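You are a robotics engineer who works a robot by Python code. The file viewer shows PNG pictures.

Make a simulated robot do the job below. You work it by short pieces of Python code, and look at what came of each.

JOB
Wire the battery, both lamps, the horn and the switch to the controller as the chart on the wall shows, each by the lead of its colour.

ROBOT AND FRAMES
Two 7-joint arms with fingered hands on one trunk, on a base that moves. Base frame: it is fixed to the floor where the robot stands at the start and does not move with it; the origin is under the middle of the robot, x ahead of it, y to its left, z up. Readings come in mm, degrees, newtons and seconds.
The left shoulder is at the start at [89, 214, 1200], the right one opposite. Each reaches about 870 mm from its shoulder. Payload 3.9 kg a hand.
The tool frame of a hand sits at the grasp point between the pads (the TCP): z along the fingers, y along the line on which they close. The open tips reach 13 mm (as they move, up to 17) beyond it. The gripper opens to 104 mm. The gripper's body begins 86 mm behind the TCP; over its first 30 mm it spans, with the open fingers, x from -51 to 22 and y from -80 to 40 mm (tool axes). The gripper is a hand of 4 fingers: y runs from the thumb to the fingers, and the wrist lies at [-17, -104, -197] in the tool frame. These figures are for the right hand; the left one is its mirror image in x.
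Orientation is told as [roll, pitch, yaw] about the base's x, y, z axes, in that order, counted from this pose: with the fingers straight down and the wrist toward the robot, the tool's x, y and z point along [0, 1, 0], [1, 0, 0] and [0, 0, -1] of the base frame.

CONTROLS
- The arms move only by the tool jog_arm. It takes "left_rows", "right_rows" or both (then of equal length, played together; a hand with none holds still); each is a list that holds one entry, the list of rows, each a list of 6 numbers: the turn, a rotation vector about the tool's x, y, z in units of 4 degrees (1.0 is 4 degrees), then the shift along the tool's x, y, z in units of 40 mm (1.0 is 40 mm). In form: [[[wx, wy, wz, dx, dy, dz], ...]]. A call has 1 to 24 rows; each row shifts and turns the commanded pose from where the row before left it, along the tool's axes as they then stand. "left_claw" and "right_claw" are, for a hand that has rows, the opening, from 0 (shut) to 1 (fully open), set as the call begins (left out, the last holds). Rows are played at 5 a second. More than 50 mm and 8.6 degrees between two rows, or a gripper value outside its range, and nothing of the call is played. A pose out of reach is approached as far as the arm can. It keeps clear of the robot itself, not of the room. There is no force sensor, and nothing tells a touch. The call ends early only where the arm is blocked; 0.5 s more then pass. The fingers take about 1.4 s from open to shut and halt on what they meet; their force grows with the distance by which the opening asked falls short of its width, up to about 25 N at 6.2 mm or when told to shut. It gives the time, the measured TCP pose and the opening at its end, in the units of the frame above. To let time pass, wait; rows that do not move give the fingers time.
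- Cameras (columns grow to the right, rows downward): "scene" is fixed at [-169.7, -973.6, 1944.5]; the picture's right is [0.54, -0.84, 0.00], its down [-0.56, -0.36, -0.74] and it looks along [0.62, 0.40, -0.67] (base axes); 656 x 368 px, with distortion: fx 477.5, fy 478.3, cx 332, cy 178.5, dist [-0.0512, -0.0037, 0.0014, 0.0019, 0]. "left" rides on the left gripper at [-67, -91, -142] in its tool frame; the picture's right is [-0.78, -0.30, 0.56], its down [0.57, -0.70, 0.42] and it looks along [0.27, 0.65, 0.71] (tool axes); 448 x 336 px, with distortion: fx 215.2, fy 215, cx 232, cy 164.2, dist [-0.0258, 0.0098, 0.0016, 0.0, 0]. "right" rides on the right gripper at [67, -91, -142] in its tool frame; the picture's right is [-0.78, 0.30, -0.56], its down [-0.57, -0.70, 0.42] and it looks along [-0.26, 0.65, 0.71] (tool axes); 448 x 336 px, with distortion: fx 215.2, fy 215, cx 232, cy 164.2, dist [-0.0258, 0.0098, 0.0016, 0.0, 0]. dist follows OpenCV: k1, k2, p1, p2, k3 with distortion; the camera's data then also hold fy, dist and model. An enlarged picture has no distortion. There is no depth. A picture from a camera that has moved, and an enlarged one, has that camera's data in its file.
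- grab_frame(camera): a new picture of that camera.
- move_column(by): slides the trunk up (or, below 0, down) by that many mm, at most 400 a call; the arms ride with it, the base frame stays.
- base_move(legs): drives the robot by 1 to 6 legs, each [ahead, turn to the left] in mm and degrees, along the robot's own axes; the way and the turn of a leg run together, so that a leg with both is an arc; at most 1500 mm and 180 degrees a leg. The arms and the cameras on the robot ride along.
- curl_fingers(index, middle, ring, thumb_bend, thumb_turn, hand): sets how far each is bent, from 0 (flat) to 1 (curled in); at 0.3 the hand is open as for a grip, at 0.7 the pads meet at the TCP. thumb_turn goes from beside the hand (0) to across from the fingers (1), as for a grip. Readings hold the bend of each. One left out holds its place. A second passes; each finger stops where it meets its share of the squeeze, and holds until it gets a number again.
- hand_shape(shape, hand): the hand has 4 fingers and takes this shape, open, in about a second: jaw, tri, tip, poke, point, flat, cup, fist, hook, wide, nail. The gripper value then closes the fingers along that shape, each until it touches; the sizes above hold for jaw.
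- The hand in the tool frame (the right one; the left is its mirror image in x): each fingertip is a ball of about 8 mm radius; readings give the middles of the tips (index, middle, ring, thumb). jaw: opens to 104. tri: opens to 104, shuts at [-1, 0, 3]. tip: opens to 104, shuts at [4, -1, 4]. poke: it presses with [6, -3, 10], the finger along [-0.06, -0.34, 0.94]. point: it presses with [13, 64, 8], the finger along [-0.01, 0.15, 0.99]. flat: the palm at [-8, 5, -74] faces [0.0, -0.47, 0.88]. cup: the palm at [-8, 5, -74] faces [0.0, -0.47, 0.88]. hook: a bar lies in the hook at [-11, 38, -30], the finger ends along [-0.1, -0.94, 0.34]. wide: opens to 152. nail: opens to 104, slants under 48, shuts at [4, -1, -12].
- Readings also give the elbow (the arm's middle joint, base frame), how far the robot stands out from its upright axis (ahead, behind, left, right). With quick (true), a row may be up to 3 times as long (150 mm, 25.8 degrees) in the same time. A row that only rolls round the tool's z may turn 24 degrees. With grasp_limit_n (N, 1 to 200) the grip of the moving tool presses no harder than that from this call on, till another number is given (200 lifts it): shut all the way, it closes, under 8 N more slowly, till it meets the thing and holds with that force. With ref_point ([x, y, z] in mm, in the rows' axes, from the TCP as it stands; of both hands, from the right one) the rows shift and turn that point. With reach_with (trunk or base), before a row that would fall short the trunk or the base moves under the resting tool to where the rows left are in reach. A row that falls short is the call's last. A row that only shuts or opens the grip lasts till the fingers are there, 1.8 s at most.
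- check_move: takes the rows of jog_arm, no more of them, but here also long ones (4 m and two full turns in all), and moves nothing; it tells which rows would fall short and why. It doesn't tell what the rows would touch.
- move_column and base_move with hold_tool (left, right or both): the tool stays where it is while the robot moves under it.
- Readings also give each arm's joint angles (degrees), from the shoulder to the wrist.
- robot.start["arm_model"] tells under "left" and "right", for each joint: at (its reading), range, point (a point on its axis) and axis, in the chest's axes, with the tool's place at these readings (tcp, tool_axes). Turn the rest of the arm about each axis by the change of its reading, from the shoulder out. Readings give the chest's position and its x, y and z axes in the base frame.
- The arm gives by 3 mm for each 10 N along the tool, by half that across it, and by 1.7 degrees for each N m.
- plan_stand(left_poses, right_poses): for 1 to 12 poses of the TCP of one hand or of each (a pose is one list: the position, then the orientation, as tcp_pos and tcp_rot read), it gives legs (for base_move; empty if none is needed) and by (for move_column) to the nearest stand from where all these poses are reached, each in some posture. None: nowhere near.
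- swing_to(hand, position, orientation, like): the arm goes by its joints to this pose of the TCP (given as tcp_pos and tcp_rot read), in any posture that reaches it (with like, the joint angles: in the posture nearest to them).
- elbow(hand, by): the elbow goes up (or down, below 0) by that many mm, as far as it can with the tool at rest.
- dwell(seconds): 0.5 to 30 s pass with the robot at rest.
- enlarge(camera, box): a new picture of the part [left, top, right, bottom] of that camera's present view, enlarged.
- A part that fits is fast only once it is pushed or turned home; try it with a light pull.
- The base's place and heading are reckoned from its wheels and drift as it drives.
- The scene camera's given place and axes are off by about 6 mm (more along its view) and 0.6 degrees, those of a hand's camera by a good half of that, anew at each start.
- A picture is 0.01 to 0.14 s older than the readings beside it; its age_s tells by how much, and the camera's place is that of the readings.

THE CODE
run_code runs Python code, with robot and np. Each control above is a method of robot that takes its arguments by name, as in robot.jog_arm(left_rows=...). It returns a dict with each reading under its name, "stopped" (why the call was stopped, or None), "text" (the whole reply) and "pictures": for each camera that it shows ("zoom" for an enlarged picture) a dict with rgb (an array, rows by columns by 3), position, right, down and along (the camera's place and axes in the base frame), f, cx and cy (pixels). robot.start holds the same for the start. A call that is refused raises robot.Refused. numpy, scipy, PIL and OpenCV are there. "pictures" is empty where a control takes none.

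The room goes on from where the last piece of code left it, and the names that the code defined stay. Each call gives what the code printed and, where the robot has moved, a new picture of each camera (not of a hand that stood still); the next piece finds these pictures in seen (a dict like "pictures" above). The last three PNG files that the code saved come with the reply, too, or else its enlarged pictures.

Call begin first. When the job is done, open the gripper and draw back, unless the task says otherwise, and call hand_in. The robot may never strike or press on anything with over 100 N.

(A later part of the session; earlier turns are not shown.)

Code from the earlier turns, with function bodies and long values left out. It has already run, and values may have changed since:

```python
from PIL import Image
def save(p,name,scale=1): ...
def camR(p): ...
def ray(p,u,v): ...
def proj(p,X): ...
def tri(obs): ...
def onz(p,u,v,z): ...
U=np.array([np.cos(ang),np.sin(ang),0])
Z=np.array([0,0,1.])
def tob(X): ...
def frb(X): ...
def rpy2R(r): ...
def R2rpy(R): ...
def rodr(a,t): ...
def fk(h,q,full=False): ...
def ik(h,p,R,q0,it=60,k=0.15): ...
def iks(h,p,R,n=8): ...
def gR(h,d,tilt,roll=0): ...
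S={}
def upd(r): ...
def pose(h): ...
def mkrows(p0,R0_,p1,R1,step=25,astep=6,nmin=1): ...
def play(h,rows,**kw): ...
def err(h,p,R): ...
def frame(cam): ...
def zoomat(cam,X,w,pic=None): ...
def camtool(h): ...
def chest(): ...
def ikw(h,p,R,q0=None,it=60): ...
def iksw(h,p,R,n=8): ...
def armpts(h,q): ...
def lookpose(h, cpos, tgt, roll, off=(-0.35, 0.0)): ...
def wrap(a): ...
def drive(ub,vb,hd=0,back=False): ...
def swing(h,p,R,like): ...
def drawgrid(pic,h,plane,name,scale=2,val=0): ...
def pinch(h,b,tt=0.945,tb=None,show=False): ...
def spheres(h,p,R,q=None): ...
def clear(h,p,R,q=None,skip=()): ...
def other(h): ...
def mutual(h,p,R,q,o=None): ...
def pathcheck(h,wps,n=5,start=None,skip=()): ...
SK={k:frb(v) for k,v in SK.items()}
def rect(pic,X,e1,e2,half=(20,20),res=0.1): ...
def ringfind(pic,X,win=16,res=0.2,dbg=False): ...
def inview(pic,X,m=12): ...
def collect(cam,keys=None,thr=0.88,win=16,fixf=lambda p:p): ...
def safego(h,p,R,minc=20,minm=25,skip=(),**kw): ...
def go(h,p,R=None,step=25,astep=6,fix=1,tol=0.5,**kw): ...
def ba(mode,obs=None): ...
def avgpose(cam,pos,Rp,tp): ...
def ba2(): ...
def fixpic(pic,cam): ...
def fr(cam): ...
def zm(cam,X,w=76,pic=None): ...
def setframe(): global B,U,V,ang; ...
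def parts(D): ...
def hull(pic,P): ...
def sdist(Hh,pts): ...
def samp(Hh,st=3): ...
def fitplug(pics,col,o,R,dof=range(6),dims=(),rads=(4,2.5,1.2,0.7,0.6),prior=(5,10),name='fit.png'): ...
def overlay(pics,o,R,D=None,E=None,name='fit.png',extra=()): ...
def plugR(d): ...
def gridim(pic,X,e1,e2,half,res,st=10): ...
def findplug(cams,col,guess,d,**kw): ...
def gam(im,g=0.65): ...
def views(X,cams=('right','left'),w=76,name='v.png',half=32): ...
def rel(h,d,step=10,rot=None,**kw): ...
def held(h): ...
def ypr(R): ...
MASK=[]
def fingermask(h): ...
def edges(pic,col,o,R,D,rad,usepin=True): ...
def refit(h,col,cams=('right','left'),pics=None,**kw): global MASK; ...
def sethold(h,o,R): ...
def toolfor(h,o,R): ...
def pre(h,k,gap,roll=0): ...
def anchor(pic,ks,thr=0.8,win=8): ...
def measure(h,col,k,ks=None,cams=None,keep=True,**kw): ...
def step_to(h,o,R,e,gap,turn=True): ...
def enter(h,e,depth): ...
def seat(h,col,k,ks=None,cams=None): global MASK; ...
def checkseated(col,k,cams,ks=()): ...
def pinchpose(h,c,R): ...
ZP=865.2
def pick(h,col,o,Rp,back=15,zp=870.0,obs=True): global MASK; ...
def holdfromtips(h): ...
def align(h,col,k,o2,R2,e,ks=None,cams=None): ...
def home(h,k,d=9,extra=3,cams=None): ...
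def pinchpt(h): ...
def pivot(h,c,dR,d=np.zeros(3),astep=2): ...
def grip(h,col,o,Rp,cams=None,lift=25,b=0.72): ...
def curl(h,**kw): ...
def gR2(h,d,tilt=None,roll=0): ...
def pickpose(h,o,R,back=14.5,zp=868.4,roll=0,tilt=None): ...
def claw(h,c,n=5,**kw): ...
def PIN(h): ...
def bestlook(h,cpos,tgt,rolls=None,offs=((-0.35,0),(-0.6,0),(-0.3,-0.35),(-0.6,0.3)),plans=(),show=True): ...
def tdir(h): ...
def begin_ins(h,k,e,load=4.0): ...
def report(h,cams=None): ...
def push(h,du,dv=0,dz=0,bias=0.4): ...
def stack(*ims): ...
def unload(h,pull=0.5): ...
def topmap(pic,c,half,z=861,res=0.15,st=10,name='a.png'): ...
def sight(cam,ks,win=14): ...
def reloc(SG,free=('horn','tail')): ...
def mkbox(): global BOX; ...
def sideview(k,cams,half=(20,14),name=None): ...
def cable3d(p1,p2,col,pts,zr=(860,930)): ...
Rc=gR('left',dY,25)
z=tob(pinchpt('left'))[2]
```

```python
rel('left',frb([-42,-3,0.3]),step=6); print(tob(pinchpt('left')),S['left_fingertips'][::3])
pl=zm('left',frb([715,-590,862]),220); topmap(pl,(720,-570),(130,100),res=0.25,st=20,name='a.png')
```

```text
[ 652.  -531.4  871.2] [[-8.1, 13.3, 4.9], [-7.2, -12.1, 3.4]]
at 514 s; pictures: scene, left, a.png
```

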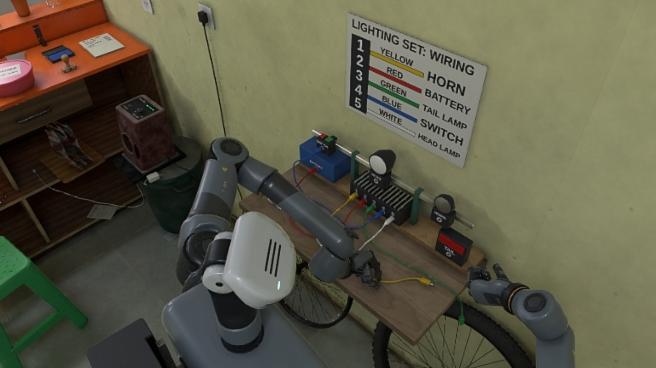

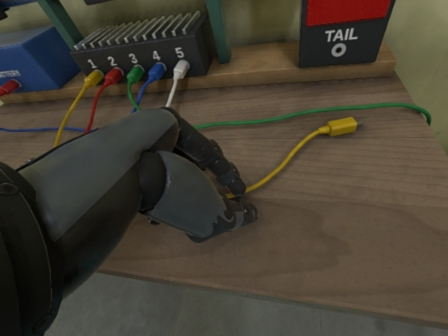

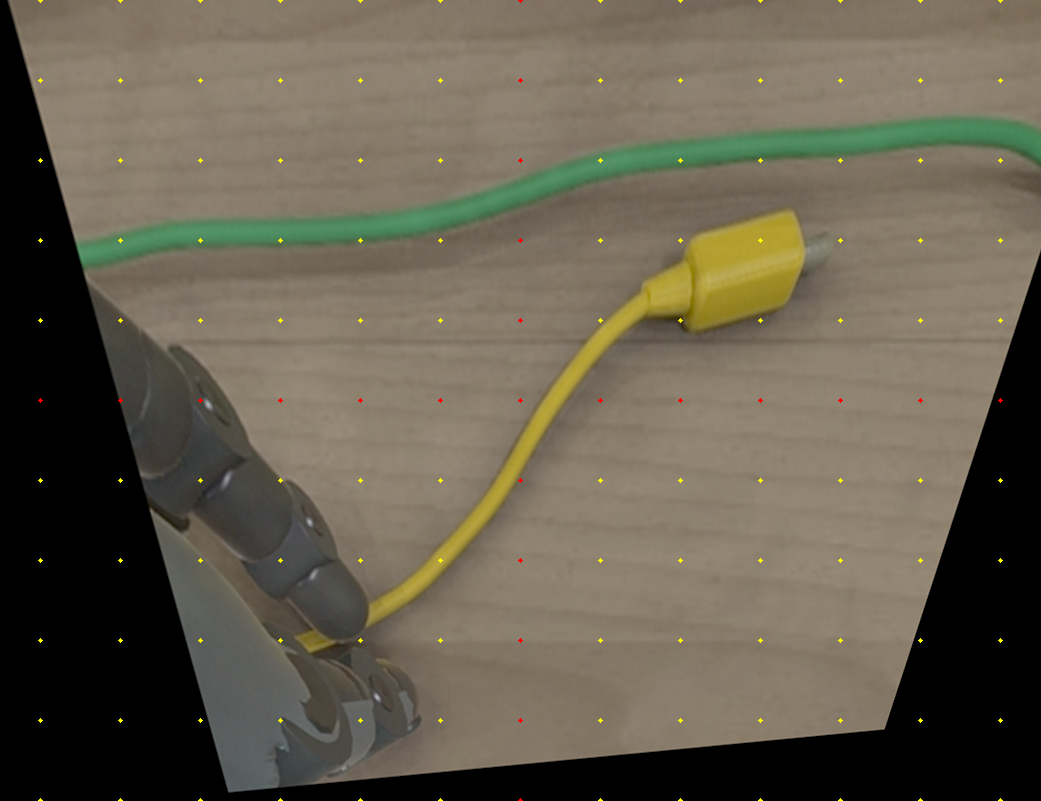

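```python
print(S['left_joint angles'])
rel('left',frb([-18,-5,0.2]),step=6); print(tob(pinchpt('left')),S['left_fingertips'][::3])
rel('left',frb([4,0,10]),step=5); pinch('left',0.60,tt=0.93); rel('left',frb([20,0,50]),step=20); pinch('left',0.638,tb=0.637,tt=0.94,show=True)
pl=zm('left',frb([715,-590,862]),220); topmap(pl,(720,-570),(130,100),res=0.25,st=20,name='a.png')
```

```text
[74.1, 71.7, -89.1, 129.5, -147.9, 67.6, -45.7]
[ 633.2 -537.3  872.4] [[-7.9, 11.4, 4.1], [-7.2, -12.1, 3.4]]
left [0.63, 0.93, 0.95, 0.63, 0.95] [-7.7, 17.0, 4.4] [-7.9, -19.7, 4.2] 21.7
at 519 s; pictures: scene, left, a.png
```

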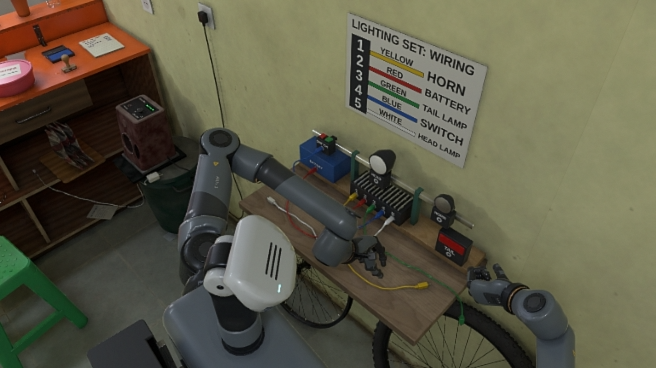

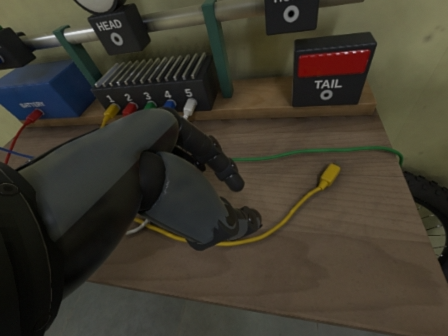

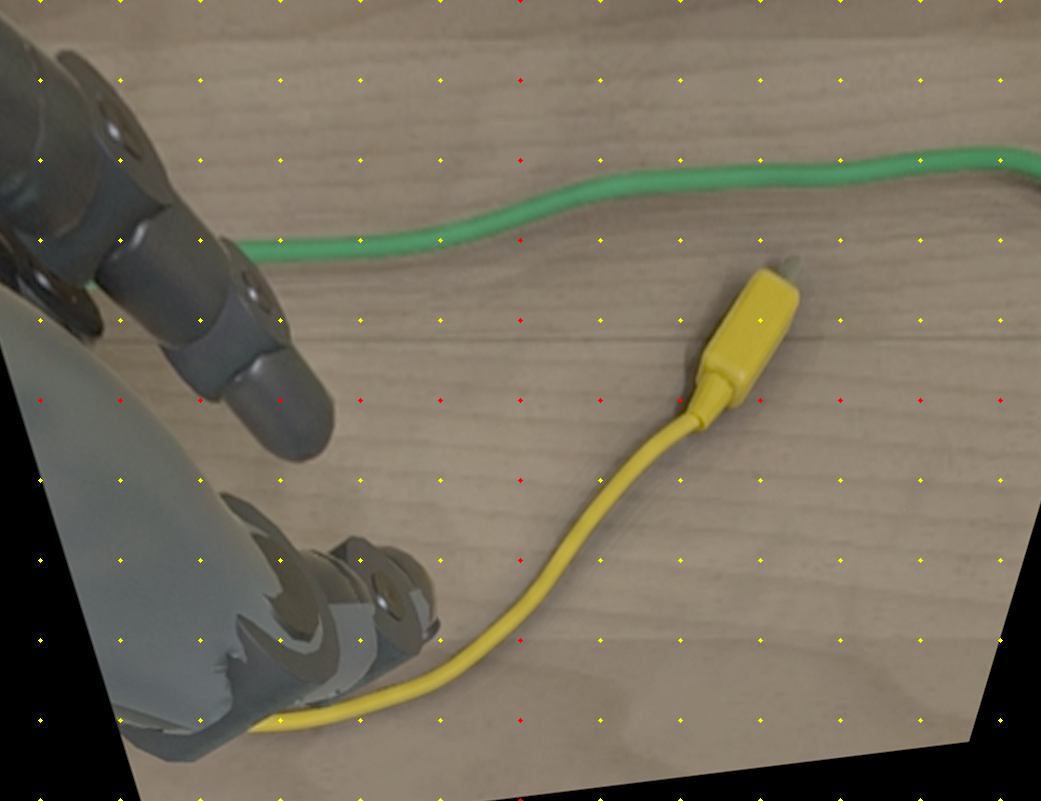

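```python
dY=frb([0.85,-0.53,0]); dY/=np.linalg.norm(dY)
oY,RY=findplug(['left','right'],'yellow',(733,-624),dY)
pp,Rp=pickpose('left',oY,RY,17.5,870)
hv=(pp-45*RY[:,0]+70*Z,Rp)
hornp=pinchpose('left',tob(SK['horn'])-[17.5+9.25+15,0,-4.8],gR('left',U,35))
horn2=pinchpose('left',tob(SK['horn'])-[17.5,0,-4.8],gR('left',U,35))
for c in pathcheck('left',[hv,(pp,Rp),(pp+60*Z,Rp),hornp,horn2]): print(c)
```

```text
yellow front [ 743.1 -633.   865.2] ypr [-32.2   0.    0. ] {'n': [(94, 23), (4, 6)], 'med': 0.37, 'inl': 0.96}
{'err': 0.0, 'marg': 14, 'clear': (63.9, 0, 4), 'mut': 89.0, 'q': array([ 107.,   44., -105.,  114., -123.,   84.,   -6.])}
{'err': 0.0, 'marg': 33, 'clear': (1.9, 0, 4), 'mut': 36.6, 'q': array([ 103.,   31., -113.,   98., -124.,   76.,   -3.])}
{'err': 0.0, 'marg': 35, 'clear': (13.9, 0, 4), 'mut': 34.4, 'q': array([ 109.,   37., -110.,  103., -120.,   78.,   -8.])}
{'err': 0.0, 'marg': 23, 'clear': (31.9, 4, 4), 'mut': 46.9, 'q': array([ 113.,   32., -110.,   77.,  -99.,   92.,  -10.])}
{'err': 0.0, 'marg': 24, 'clear': (7.6, 2, 4), 'mut': 52.8, 'q': array([ 112.,   30., -110.,   71., -100.,   91.,  -13.])}
at 519 s; pictures: fit.png
```

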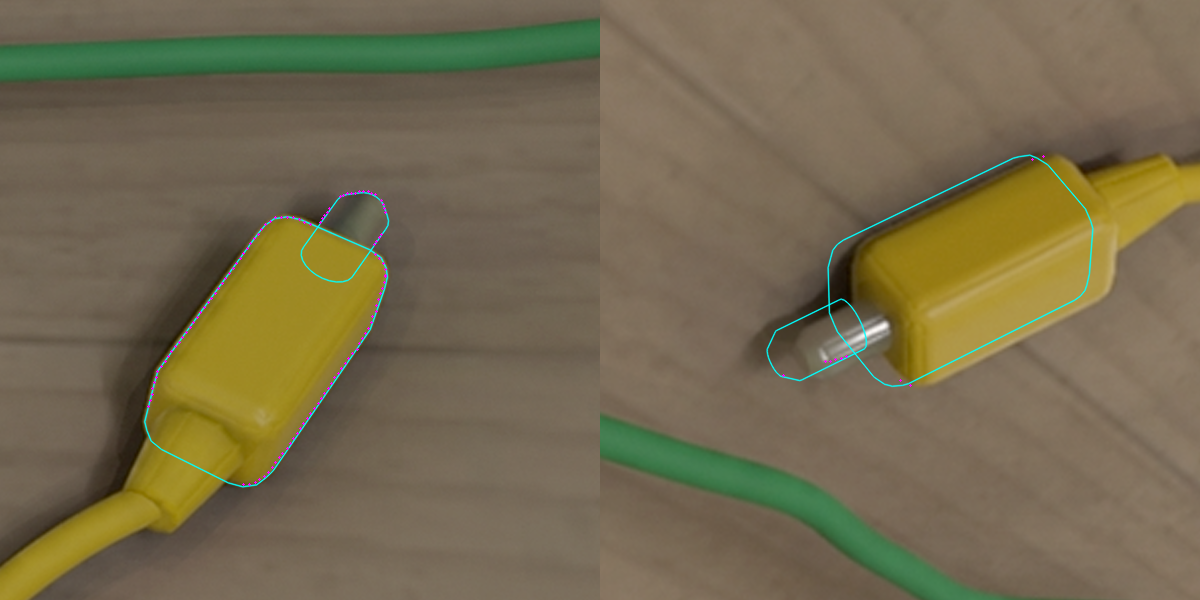

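```python
lp=bestlook('right',frb([690,-1010,1030]),frb([735,-625,880]))
print(pathcheck('right',[lp])); safego('right',*lp)
go('left',*hv,step=25,fix=0)
oY,RY=findplug(['left'],'yellow',(731.7,-625.8),RY[:,0])
oY,RY=pick('left','yellow',oY,RY,back=17.5,zp=870)
views(oY-17*RY[:,0],name='a.png');
```

```text
look right (-100, (-0.3, -0.35), 139.8, 278.3, 54, 23)
[{'err': 0.0, 'marg': 54, 'clear': (113.9, 2, 4), 'mut': 194.9, 'q': array([ 45.,  66., -47.,  75., -28.,  61.,  23.])}]
yellow front [ 743.2 -632.2  865.2] ypr [-32.   0.   0.] {'n': [(104, 39)], 'med': 0.28, 'inl': 0.99}
[{'err': 0.0, 'marg': 25, 'clear': (31.9, 0, 4), 'mut': 137.0, 'q': array([ 106.,   35., -111.,  101., -123.,   77.,   -5.])}, {'err': 0.0, 'marg': 34, 'clear': (1.9, 0, 4), 'mut': 136.3, 'q': array([ 103.,   31., -113.,   99., -125.,   76.,   -3.])}]
refit [ 743.6 -631.2  865.2] [-31.9   0.    0. ] {'n': [(41, 53)], 'med': 0.26, 'inl': 0.98} move [ -0.7  -1.  -12.4]
down [-0.2 -1.7  1. ]
at 526 s; pictures: scene, right, left, fit.png, a.png
```

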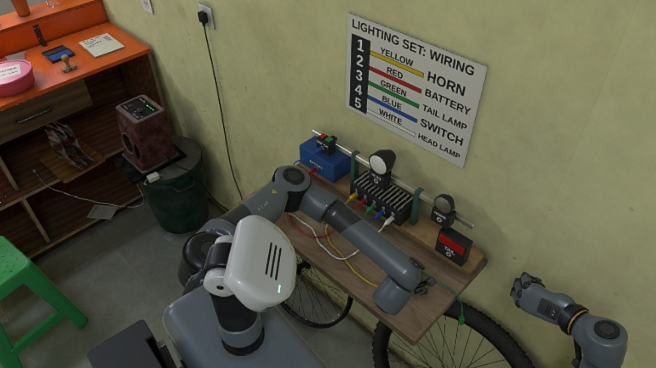

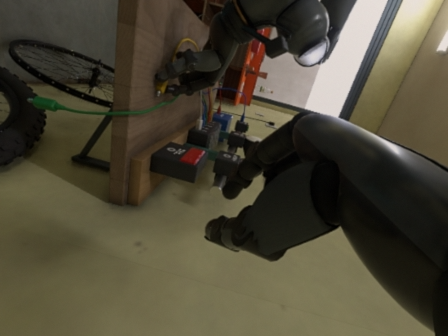

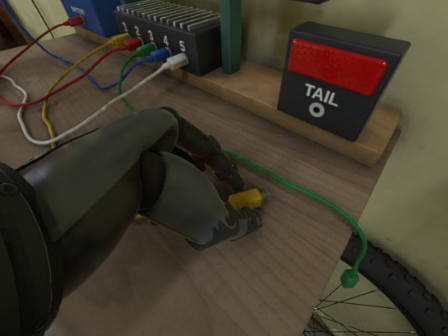

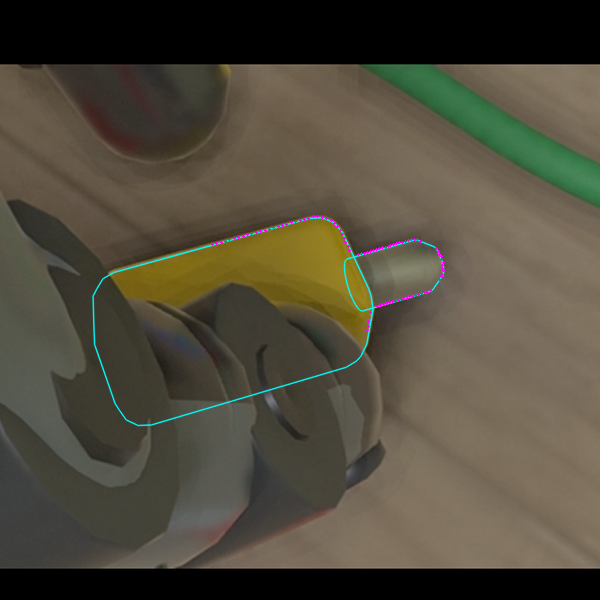

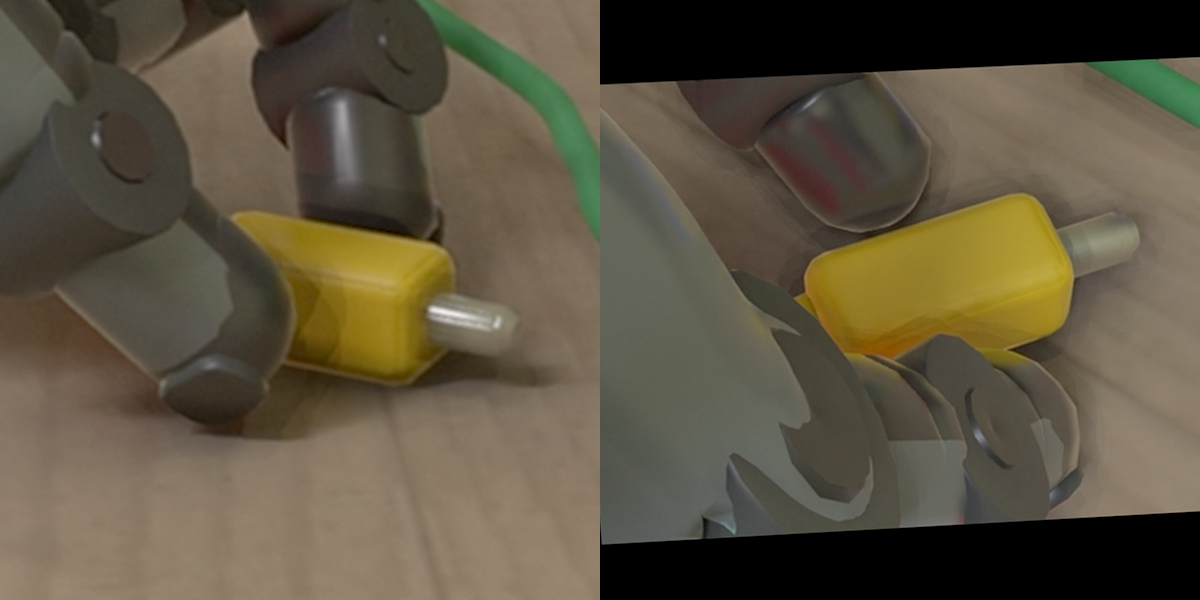

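```python
def centre(h,col,o,Rp):
    global MASK
    pc=zm(h,o-8*Rp[:,0]);MASK=fingermask(h)
    try:o,Rp,D,info=fitplug([pc],col,np.r_[o[:2],ZP],Rp,dof=(0,1,5),rads=(2.5,1.5,1,0.7),prior=(2,2))
    finally:MASK=[]
    p,R=pose(h);ft=np.array(S[h+'_fingertips'])[::3];T=(p+ft@R.T-o)@Rp
    print('tips in plug frame',T,'mid',T.mean(0),info);return o,Rp,T
oY,RY,T=centre('left','yellow',oY,RY)
```

```text
tips in plug frame [[-16.8  16.5   5.2]
 [-17.6 -19.5   7. ]] mid [-17.2  -1.5   6.1] {'n': [(47, 62)], 'med': 0.35, 'inl': 0.99}
at 526 s; pictures: fit.png
```

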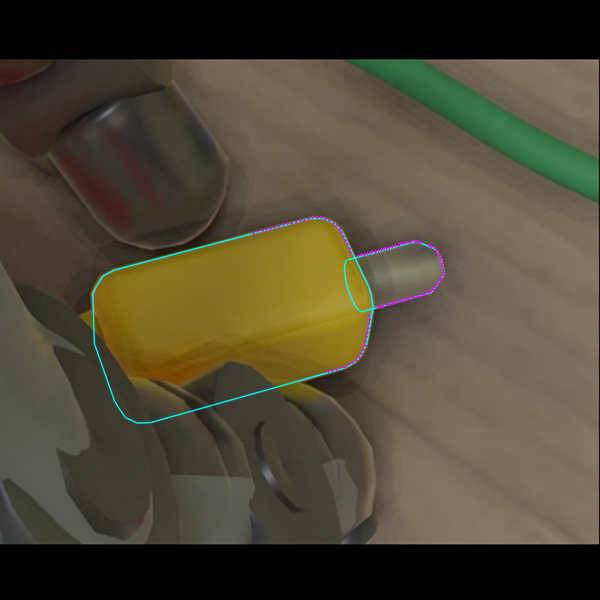

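```python
rel('left',RY[:,1]*1.4-Z*1.0,step=2)
oY,RY,T=centre('left','yellow',oY,RY)
sethold('left',oY,RY)
pinch('left',0.8,tt=0.94,show=True); holdfromtips('left')
rel('left',22*Z,step=6); print(S['left_fingertips'][::3],S['left_finger_gap'])
o2,R2,pics=refit('left','yellow',rads=(4,2.5,1.5,1,0.7,0.5))
```

```text
tips in plug frame [[-16.6  17.8   4.6]
 [-18.5 -17.8   5.3]] mid [-17.5  -0.    4.9] {'n': [(52, 58)], 'med': 0.33, 'inl': 1.0}
left [0.7, 0.93, 0.95, 0.67, 0.98] [-8.0, 11.9, 2.1] [-6.9, -11.7, 3.3] 8.5
[[-8.0, 11.9, 2.1], [-6.9, -11.7, 3.3]] 8.5
front [ 743.2 -630.4  887.9] shift [-0.8 -1.1  2.3] ypr [-30.4   0.4   5.5] {'n': [(24, 15), (46, 60)], 'med': 0.18, 'inl': 0.95}
at 529 s; pictures: scene, left, fit.png
```

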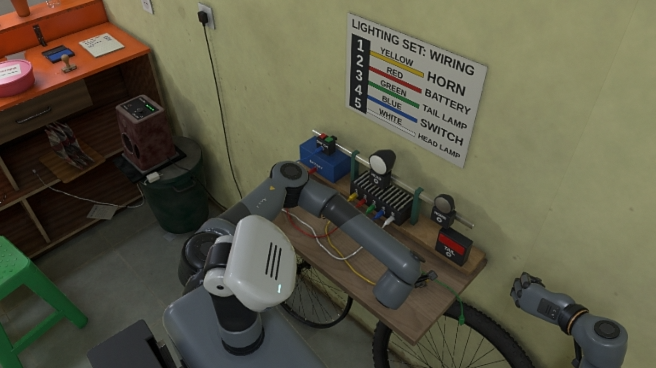

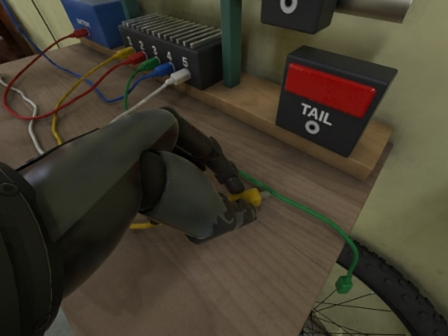

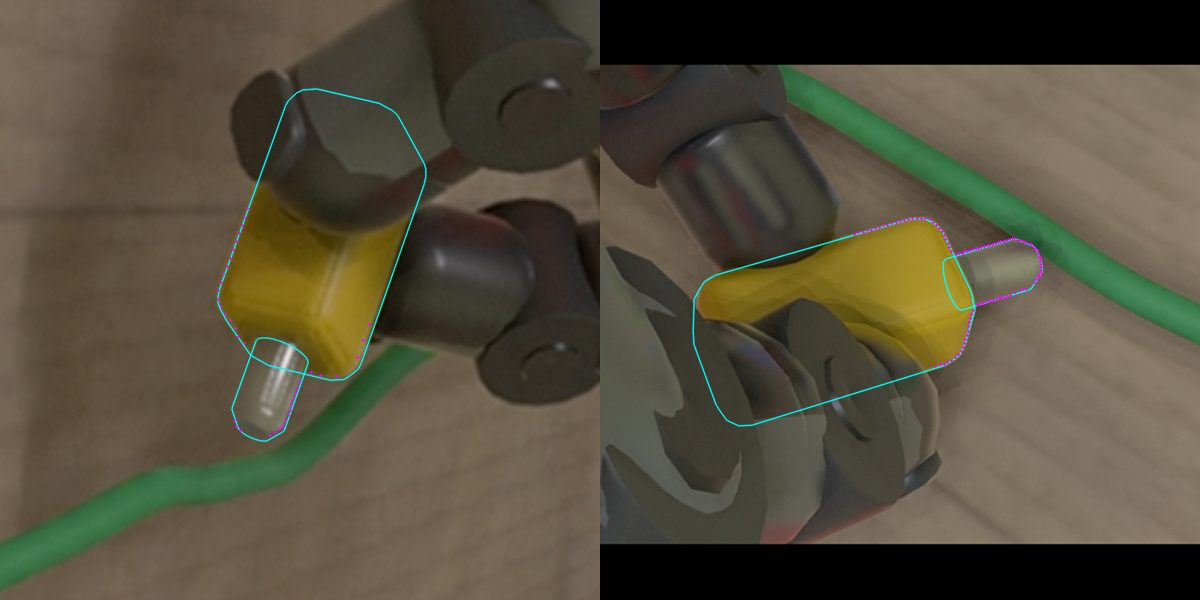

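```python
sethold('left',o2,R2)
# keep the hand's own roll: use the plug's measured roll
rollY=ypr(R2)[2]
wa=toolfor('left',frb([745,-590,950]),rodr(U,np.radians(rollY))@plugR(U))
wb=pre('left','horn',45,rollY); wc=pre('left','horn',15,rollY)
cs=pathcheck('left',[wa,wb,wc])
for c in cs: print(c)
if max(c['err'] for c in cs)<2 and min(c['clear'][0] for c in cs)>10:
    go('left',*wa,step=15,fix=0); go('left',*wb,step=12,fix=0)
print(S['left_fingertips'][::3],S['left_finger_gap'])
ps2=zm('scene',frb([740,-450,900]),220); save(ps2,'b.png') if False else Image.fromarray(ps2['rgb']).resize((1312,736)).save('b.png')
```

```text
{'err': 0.0, 'marg': 24, 'clear': (35.2, 0, 4), 'mut': 126.3, 'q': array([ 112.,   29., -112.,   89.,  -99.,   91.,    5.])}
{'err': 0.0, 'marg': 24, 'clear': (60.4, 4, 4), 'mut': 128.0, 'q': array([ 116.,   34., -112.,   85.,  -98.,   91.,   -5.])}
{'err': 0.0, 'marg': 24, 'clear': (30.4, 4, 4), 'mut': 118.8, 'q': array([ 113.,   33., -111.,   78., -100.,   90.,  -10.])}
[[-8.0, 11.9, 2.1], [-6.9, -11.7, 3.3]] 8.5
at 532 s; pictures: scene, left, b.png
```

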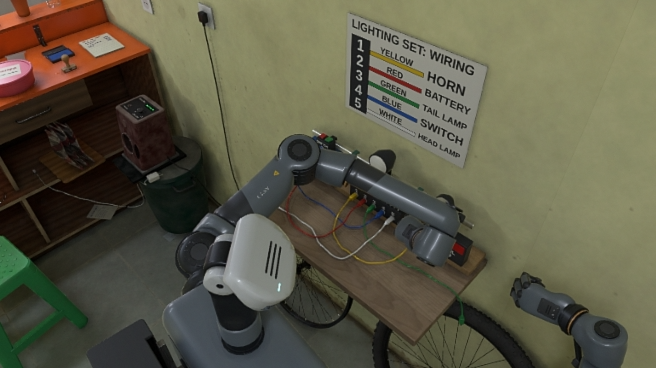

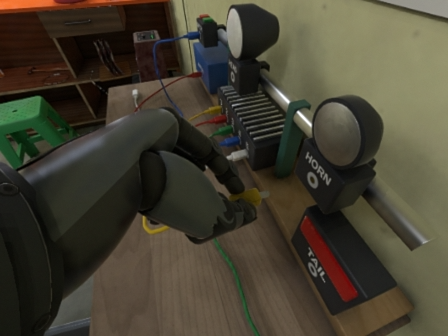

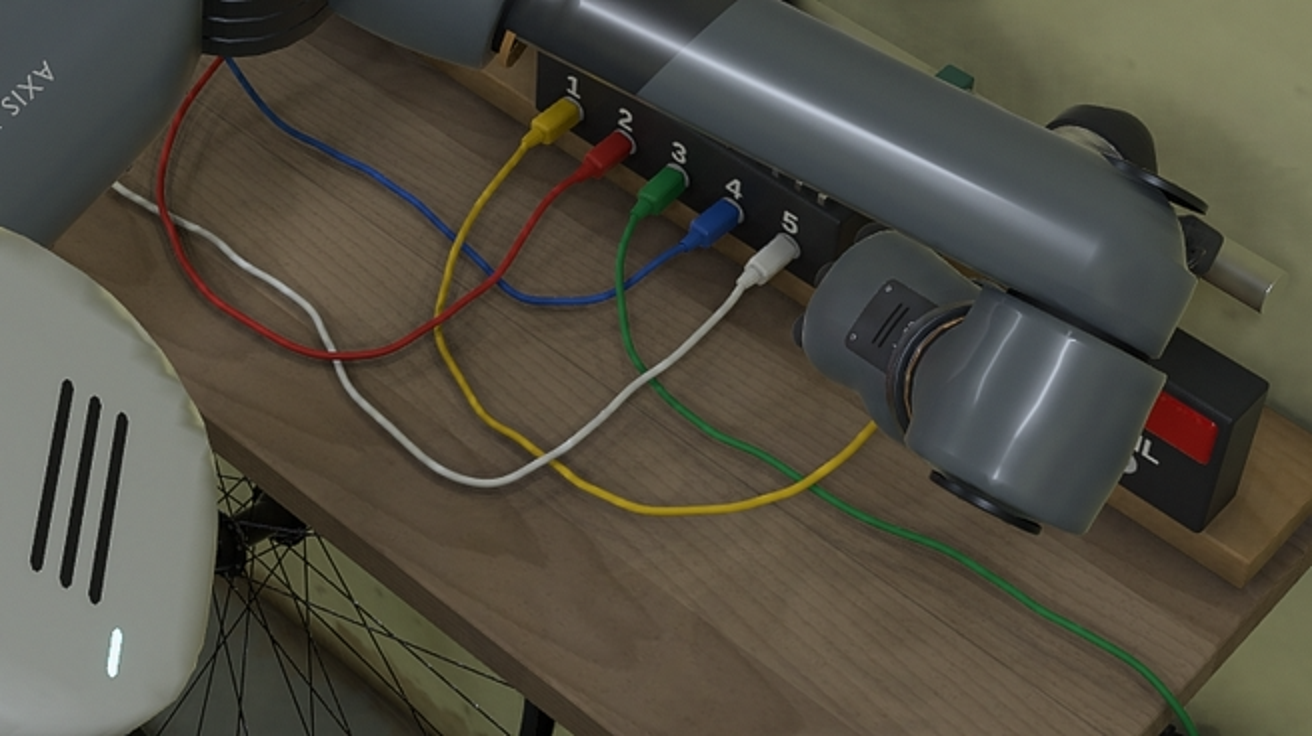

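```python
go('left',*wc,step=8,fix=0)
lp=bestlook('right',frb([715,-1000,1030]),SK['horn']-15*U)
print(pathcheck('right',[lp])); safego('right',*lp)
o2,R2,e=measure('left','yellow','horn',rads=(4,2.5,1.5,1,0.7,0.5))
sideview('horn',('left','right'),half=(40,20),name='s.png');
```

```text
look right (-100, (-0.3, -0.35), 97.6, 140.9, 58, 12)
[{'err': 0.0, 'marg': 54, 'clear': (97.6, 5, 0), 'mut': 124.4, 'q': array([ 43.,  58., -39.,  69., -17.,  57.,  20.])}]
left anchor [ 0.2 -1.  -0.5] right anchor [ 1.1 -0.3 -0.4] front [ 817.1 -576.5 1003.1] shift [ 0.4 -0.6 -1.4] ypr [ 0.5 -0.5  5.2] {'n': [(43, 58), (35, 32)], 'med': 0.21, 'inl': 0.98}
TIP-socket (u,v,z) [-14.92   1.09  -1.55] gap 8.5
at 535 s; pictures: scene, right, left, fit.png, s.png
```

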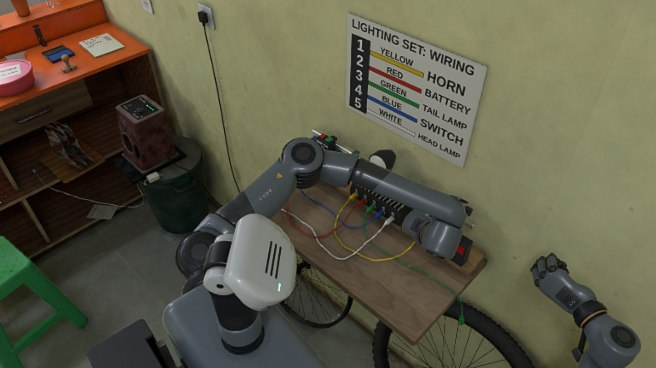

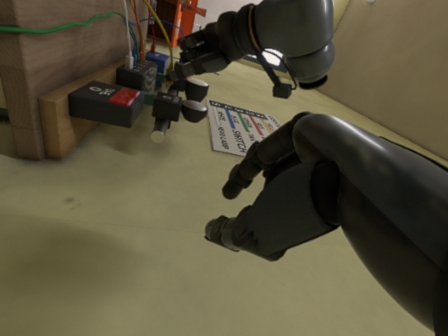

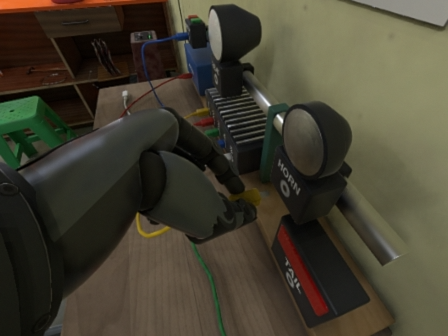

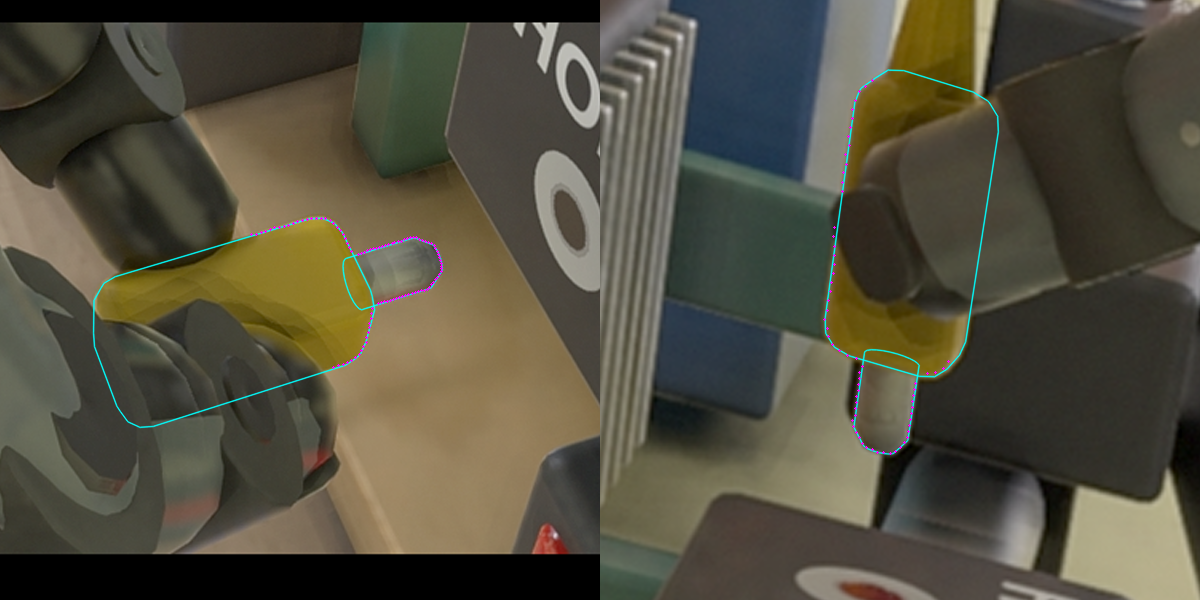

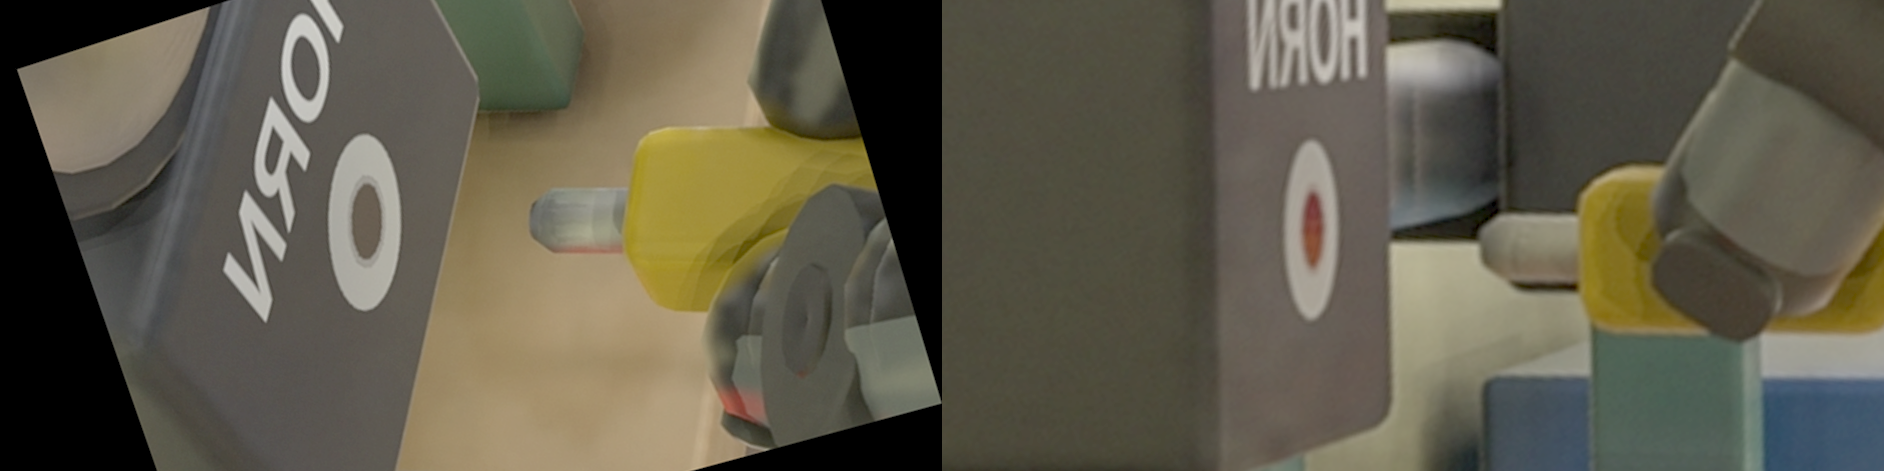

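```python
o2,R2,e=align('left','yellow','horn',o2,R2,e)
if np.hypot(e[1],e[2])<1.2:
    a=begin_ins('left','horn',e*[1,.8,.7]); b=push('left',3,bias=0.2); stack(a,b)
```

```text
left anchor [ 0.3 -0.7 -0.3] right anchor [ 1.1 -0.4 -1. ] front [ 823.3 -577.8 1005. ] shift [0.3 1.1 0.8] ypr [ 0.5 -0.2  5.6] {'n': [(44, 58), (33, 31)], 'med': 0.23, 'inl': 0.98}
TIP-socket (u,v,z) [-8.68 -0.22  0.38] gap 8.5
left anchor [-0.4 -1.1 -0.8] right anchor [ 1.1 -0.4 -1. ] front [ 828.2 -577.4 1004.2] shift [-1.2 -1.4 -0.6] ypr [ 0.6 -0.2  4.7] {'n': [(39, 56), (32, 24)], 'med': 0.21, 'inl': 0.97}
TIP-socket (u,v,z) [-3.78  0.24 -0.43] gap 8.5
cmd [ 7.8 -0.  -1.7] hand [ 3.6 -2.1 -0.1] pinch [-22.5  -0.9   4.9] [[-7.9, 10.9, 1.0], [-6.9, -11.7, 3.3]] 8.4
cmd [10.8 -0.  -2.3] hand [ 4.9 -2.7  0.1] pinch [-21.3  -1.9   5.3] [[-7.9, 10.9, 1.0], [-6.9, -12.4, 2.8]] 8.4
at 540 s; pictures: scene, left, fit.png, a.png
```

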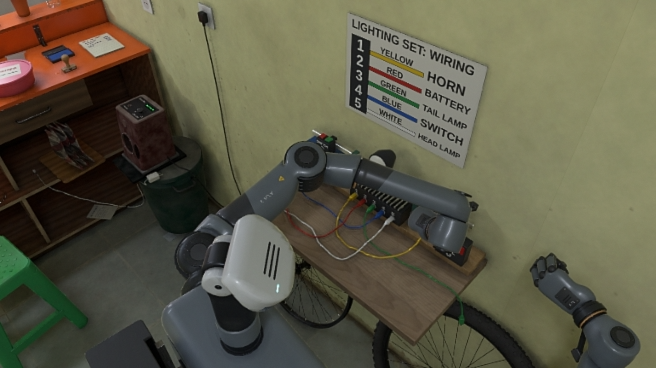

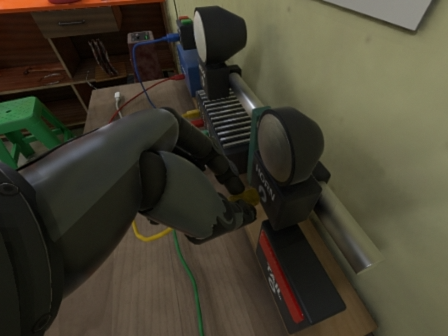

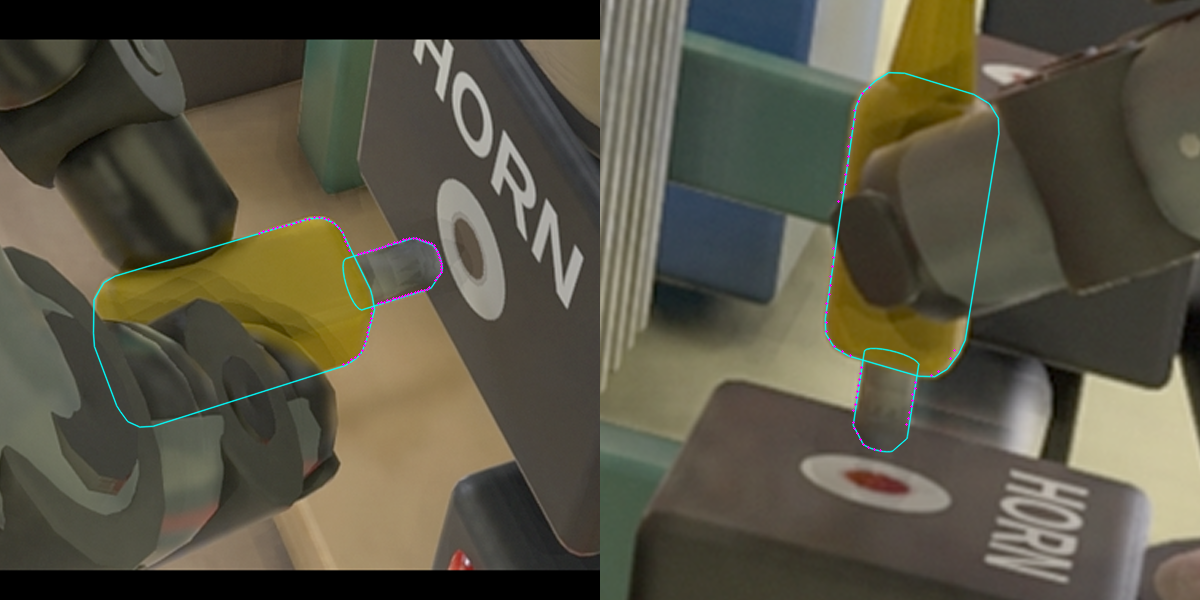

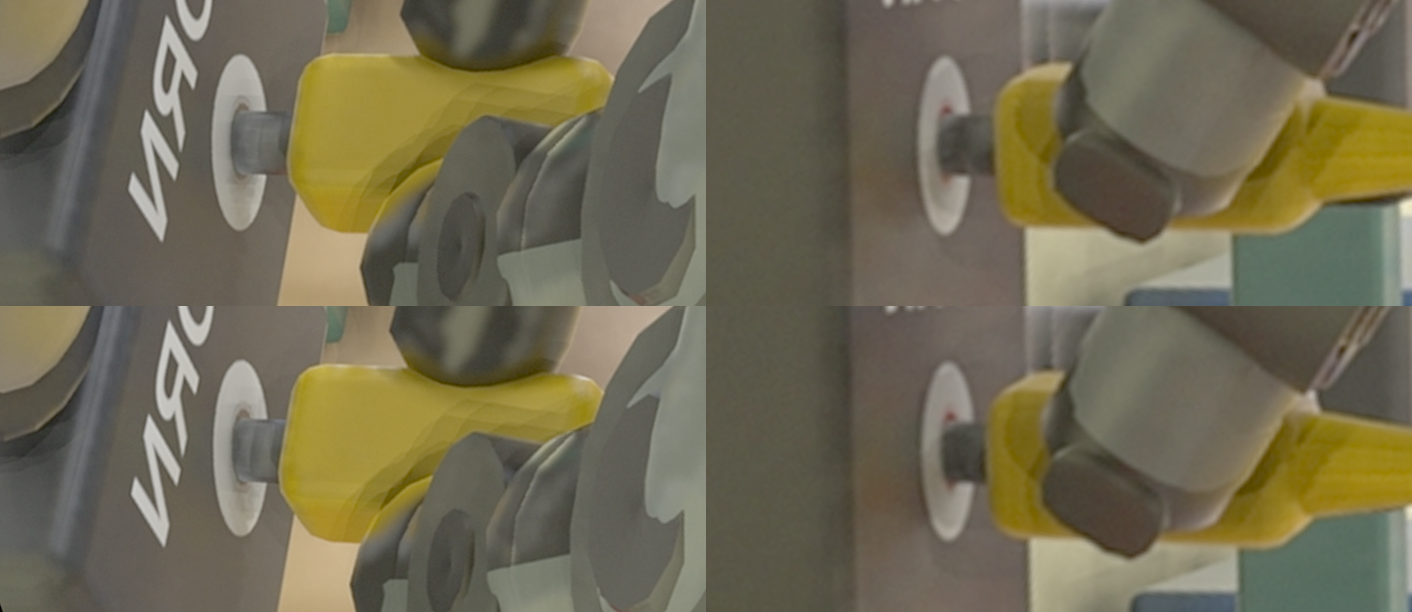

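```python
a=push('left',2.5,dv=0.6,bias=0.1); b=push('left',2,dv=0.3,bias=0.1); stack(a,b)
```

```text
cmd [13.3  0.6 -2.5] hand [ 6.  -3.6 -0.5] pinch [-20.3  -2.7   4.7] [[-7.9, 10.9, 1.0], [-6.9, -12.4, 2.8]] 8.5
cmd [15.3  0.9 -2.7] hand [ 9.9 -1.8 -0.1] pinch [-16.3  -1.    5.1] [[-7.9, 10.9, 1.0], [-6.9, -12.4, 2.8]] 8.6
at 541 s; pictures: scene, left, a.png
```

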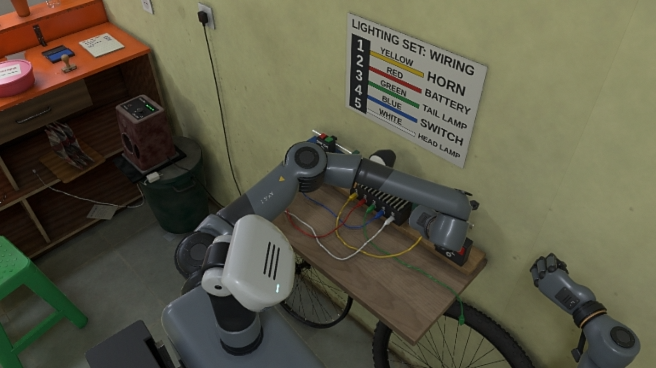

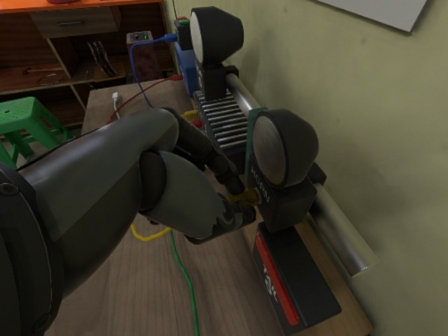

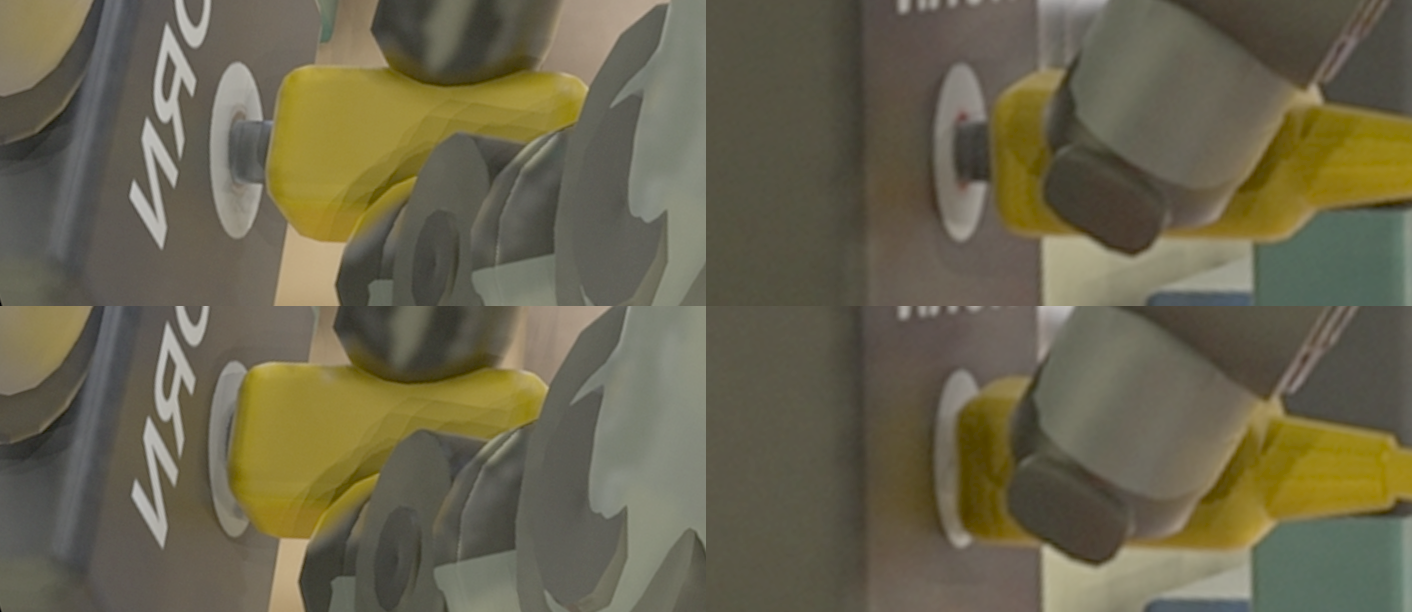

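```python
a=push('left',1.5,bias=0); b=push('left',1.2,bias=0); stack(a,b)
```

```text
cmd [16.8  0.9 -2.7] hand [ 9.5 -1.8  0.1] pinch [-16.7  -0.9   5.3] [[-7.9, 10.9, 1.0], [-6.9, -12.4, 2.8]] 8.6
cmd [18.   0.9 -2.7] hand [ 9.9 -1.6  0.5] pinch [-16.4  -0.7   5.7] [[-7.9, 10.9, 1.0], [-6.9, -12.4, 2.8]] 8.5
at 542 s; pictures: scene, a.png
```

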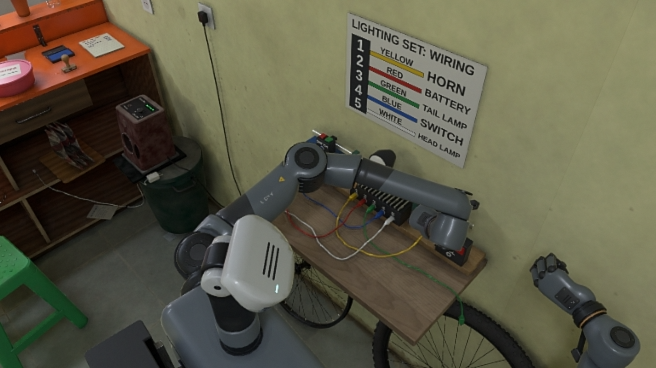

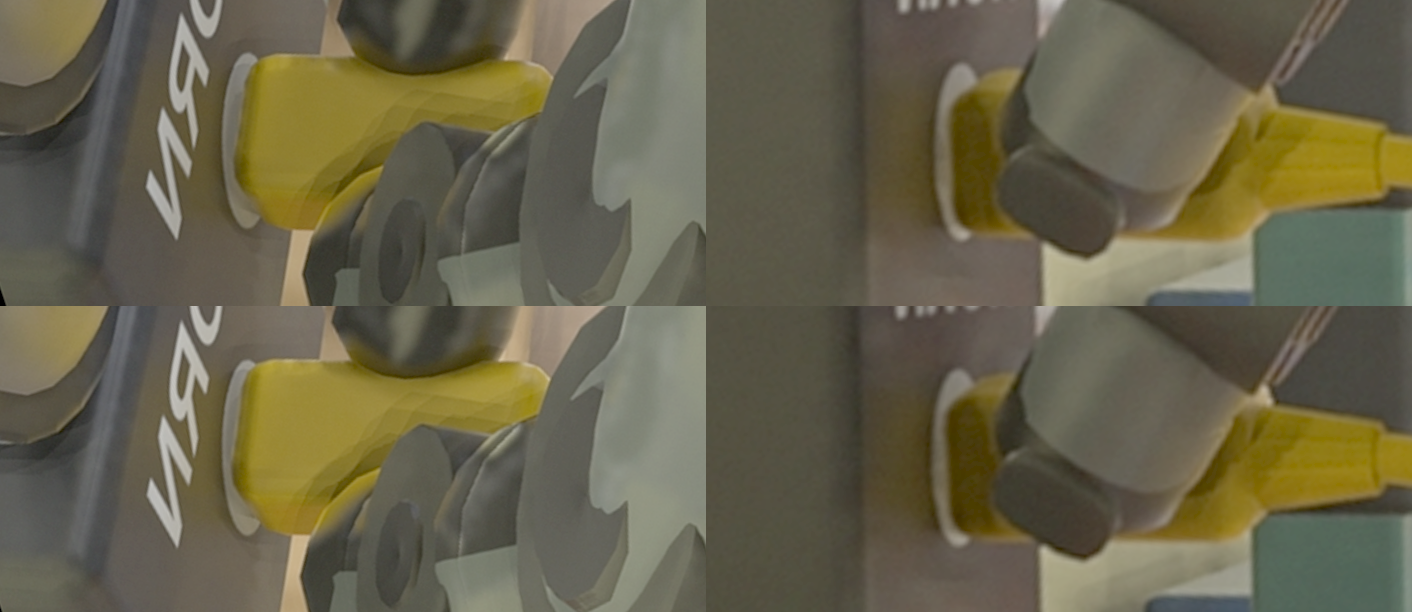

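```python
a=unload('left'); pinch('left',0.645,tb=0.63,tt=0.94,show=True)
b=report('left')
if S['left_finger_gap']>17:
    rel('left',-22*tdir('left')-5*U,step=6); rel('left',-45*U+35*Z,step=15)
c=sideview('horn',('left','right'),half=(30,13)); stack(a,b,c)
```

```text
cmd [ 9.4 -1.6  0.5] hand [ 8.1 -0.9 -0.9] pinch [-18.2   0.1   4.2] [[-7.9, 10.9, 1.0], [-6.5, -12.0, 2.9]] 8.5
left [0.67, 0.93, 0.95, 0.62, 0.96] [-8.5, 13.7, 3.2] [-8.7, -19.0, 2.5] 18.4
cmd [ 9.4 -1.6  0.5] hand [ 8.4 -2.4  0.9] pinch [-16.4  -3.5   6. ] [[-8.5, 13.7, 3.2], [-8.7, -19.0, 2.5]] 18.4
at 548 s; pictures: scene, left, a.png
```

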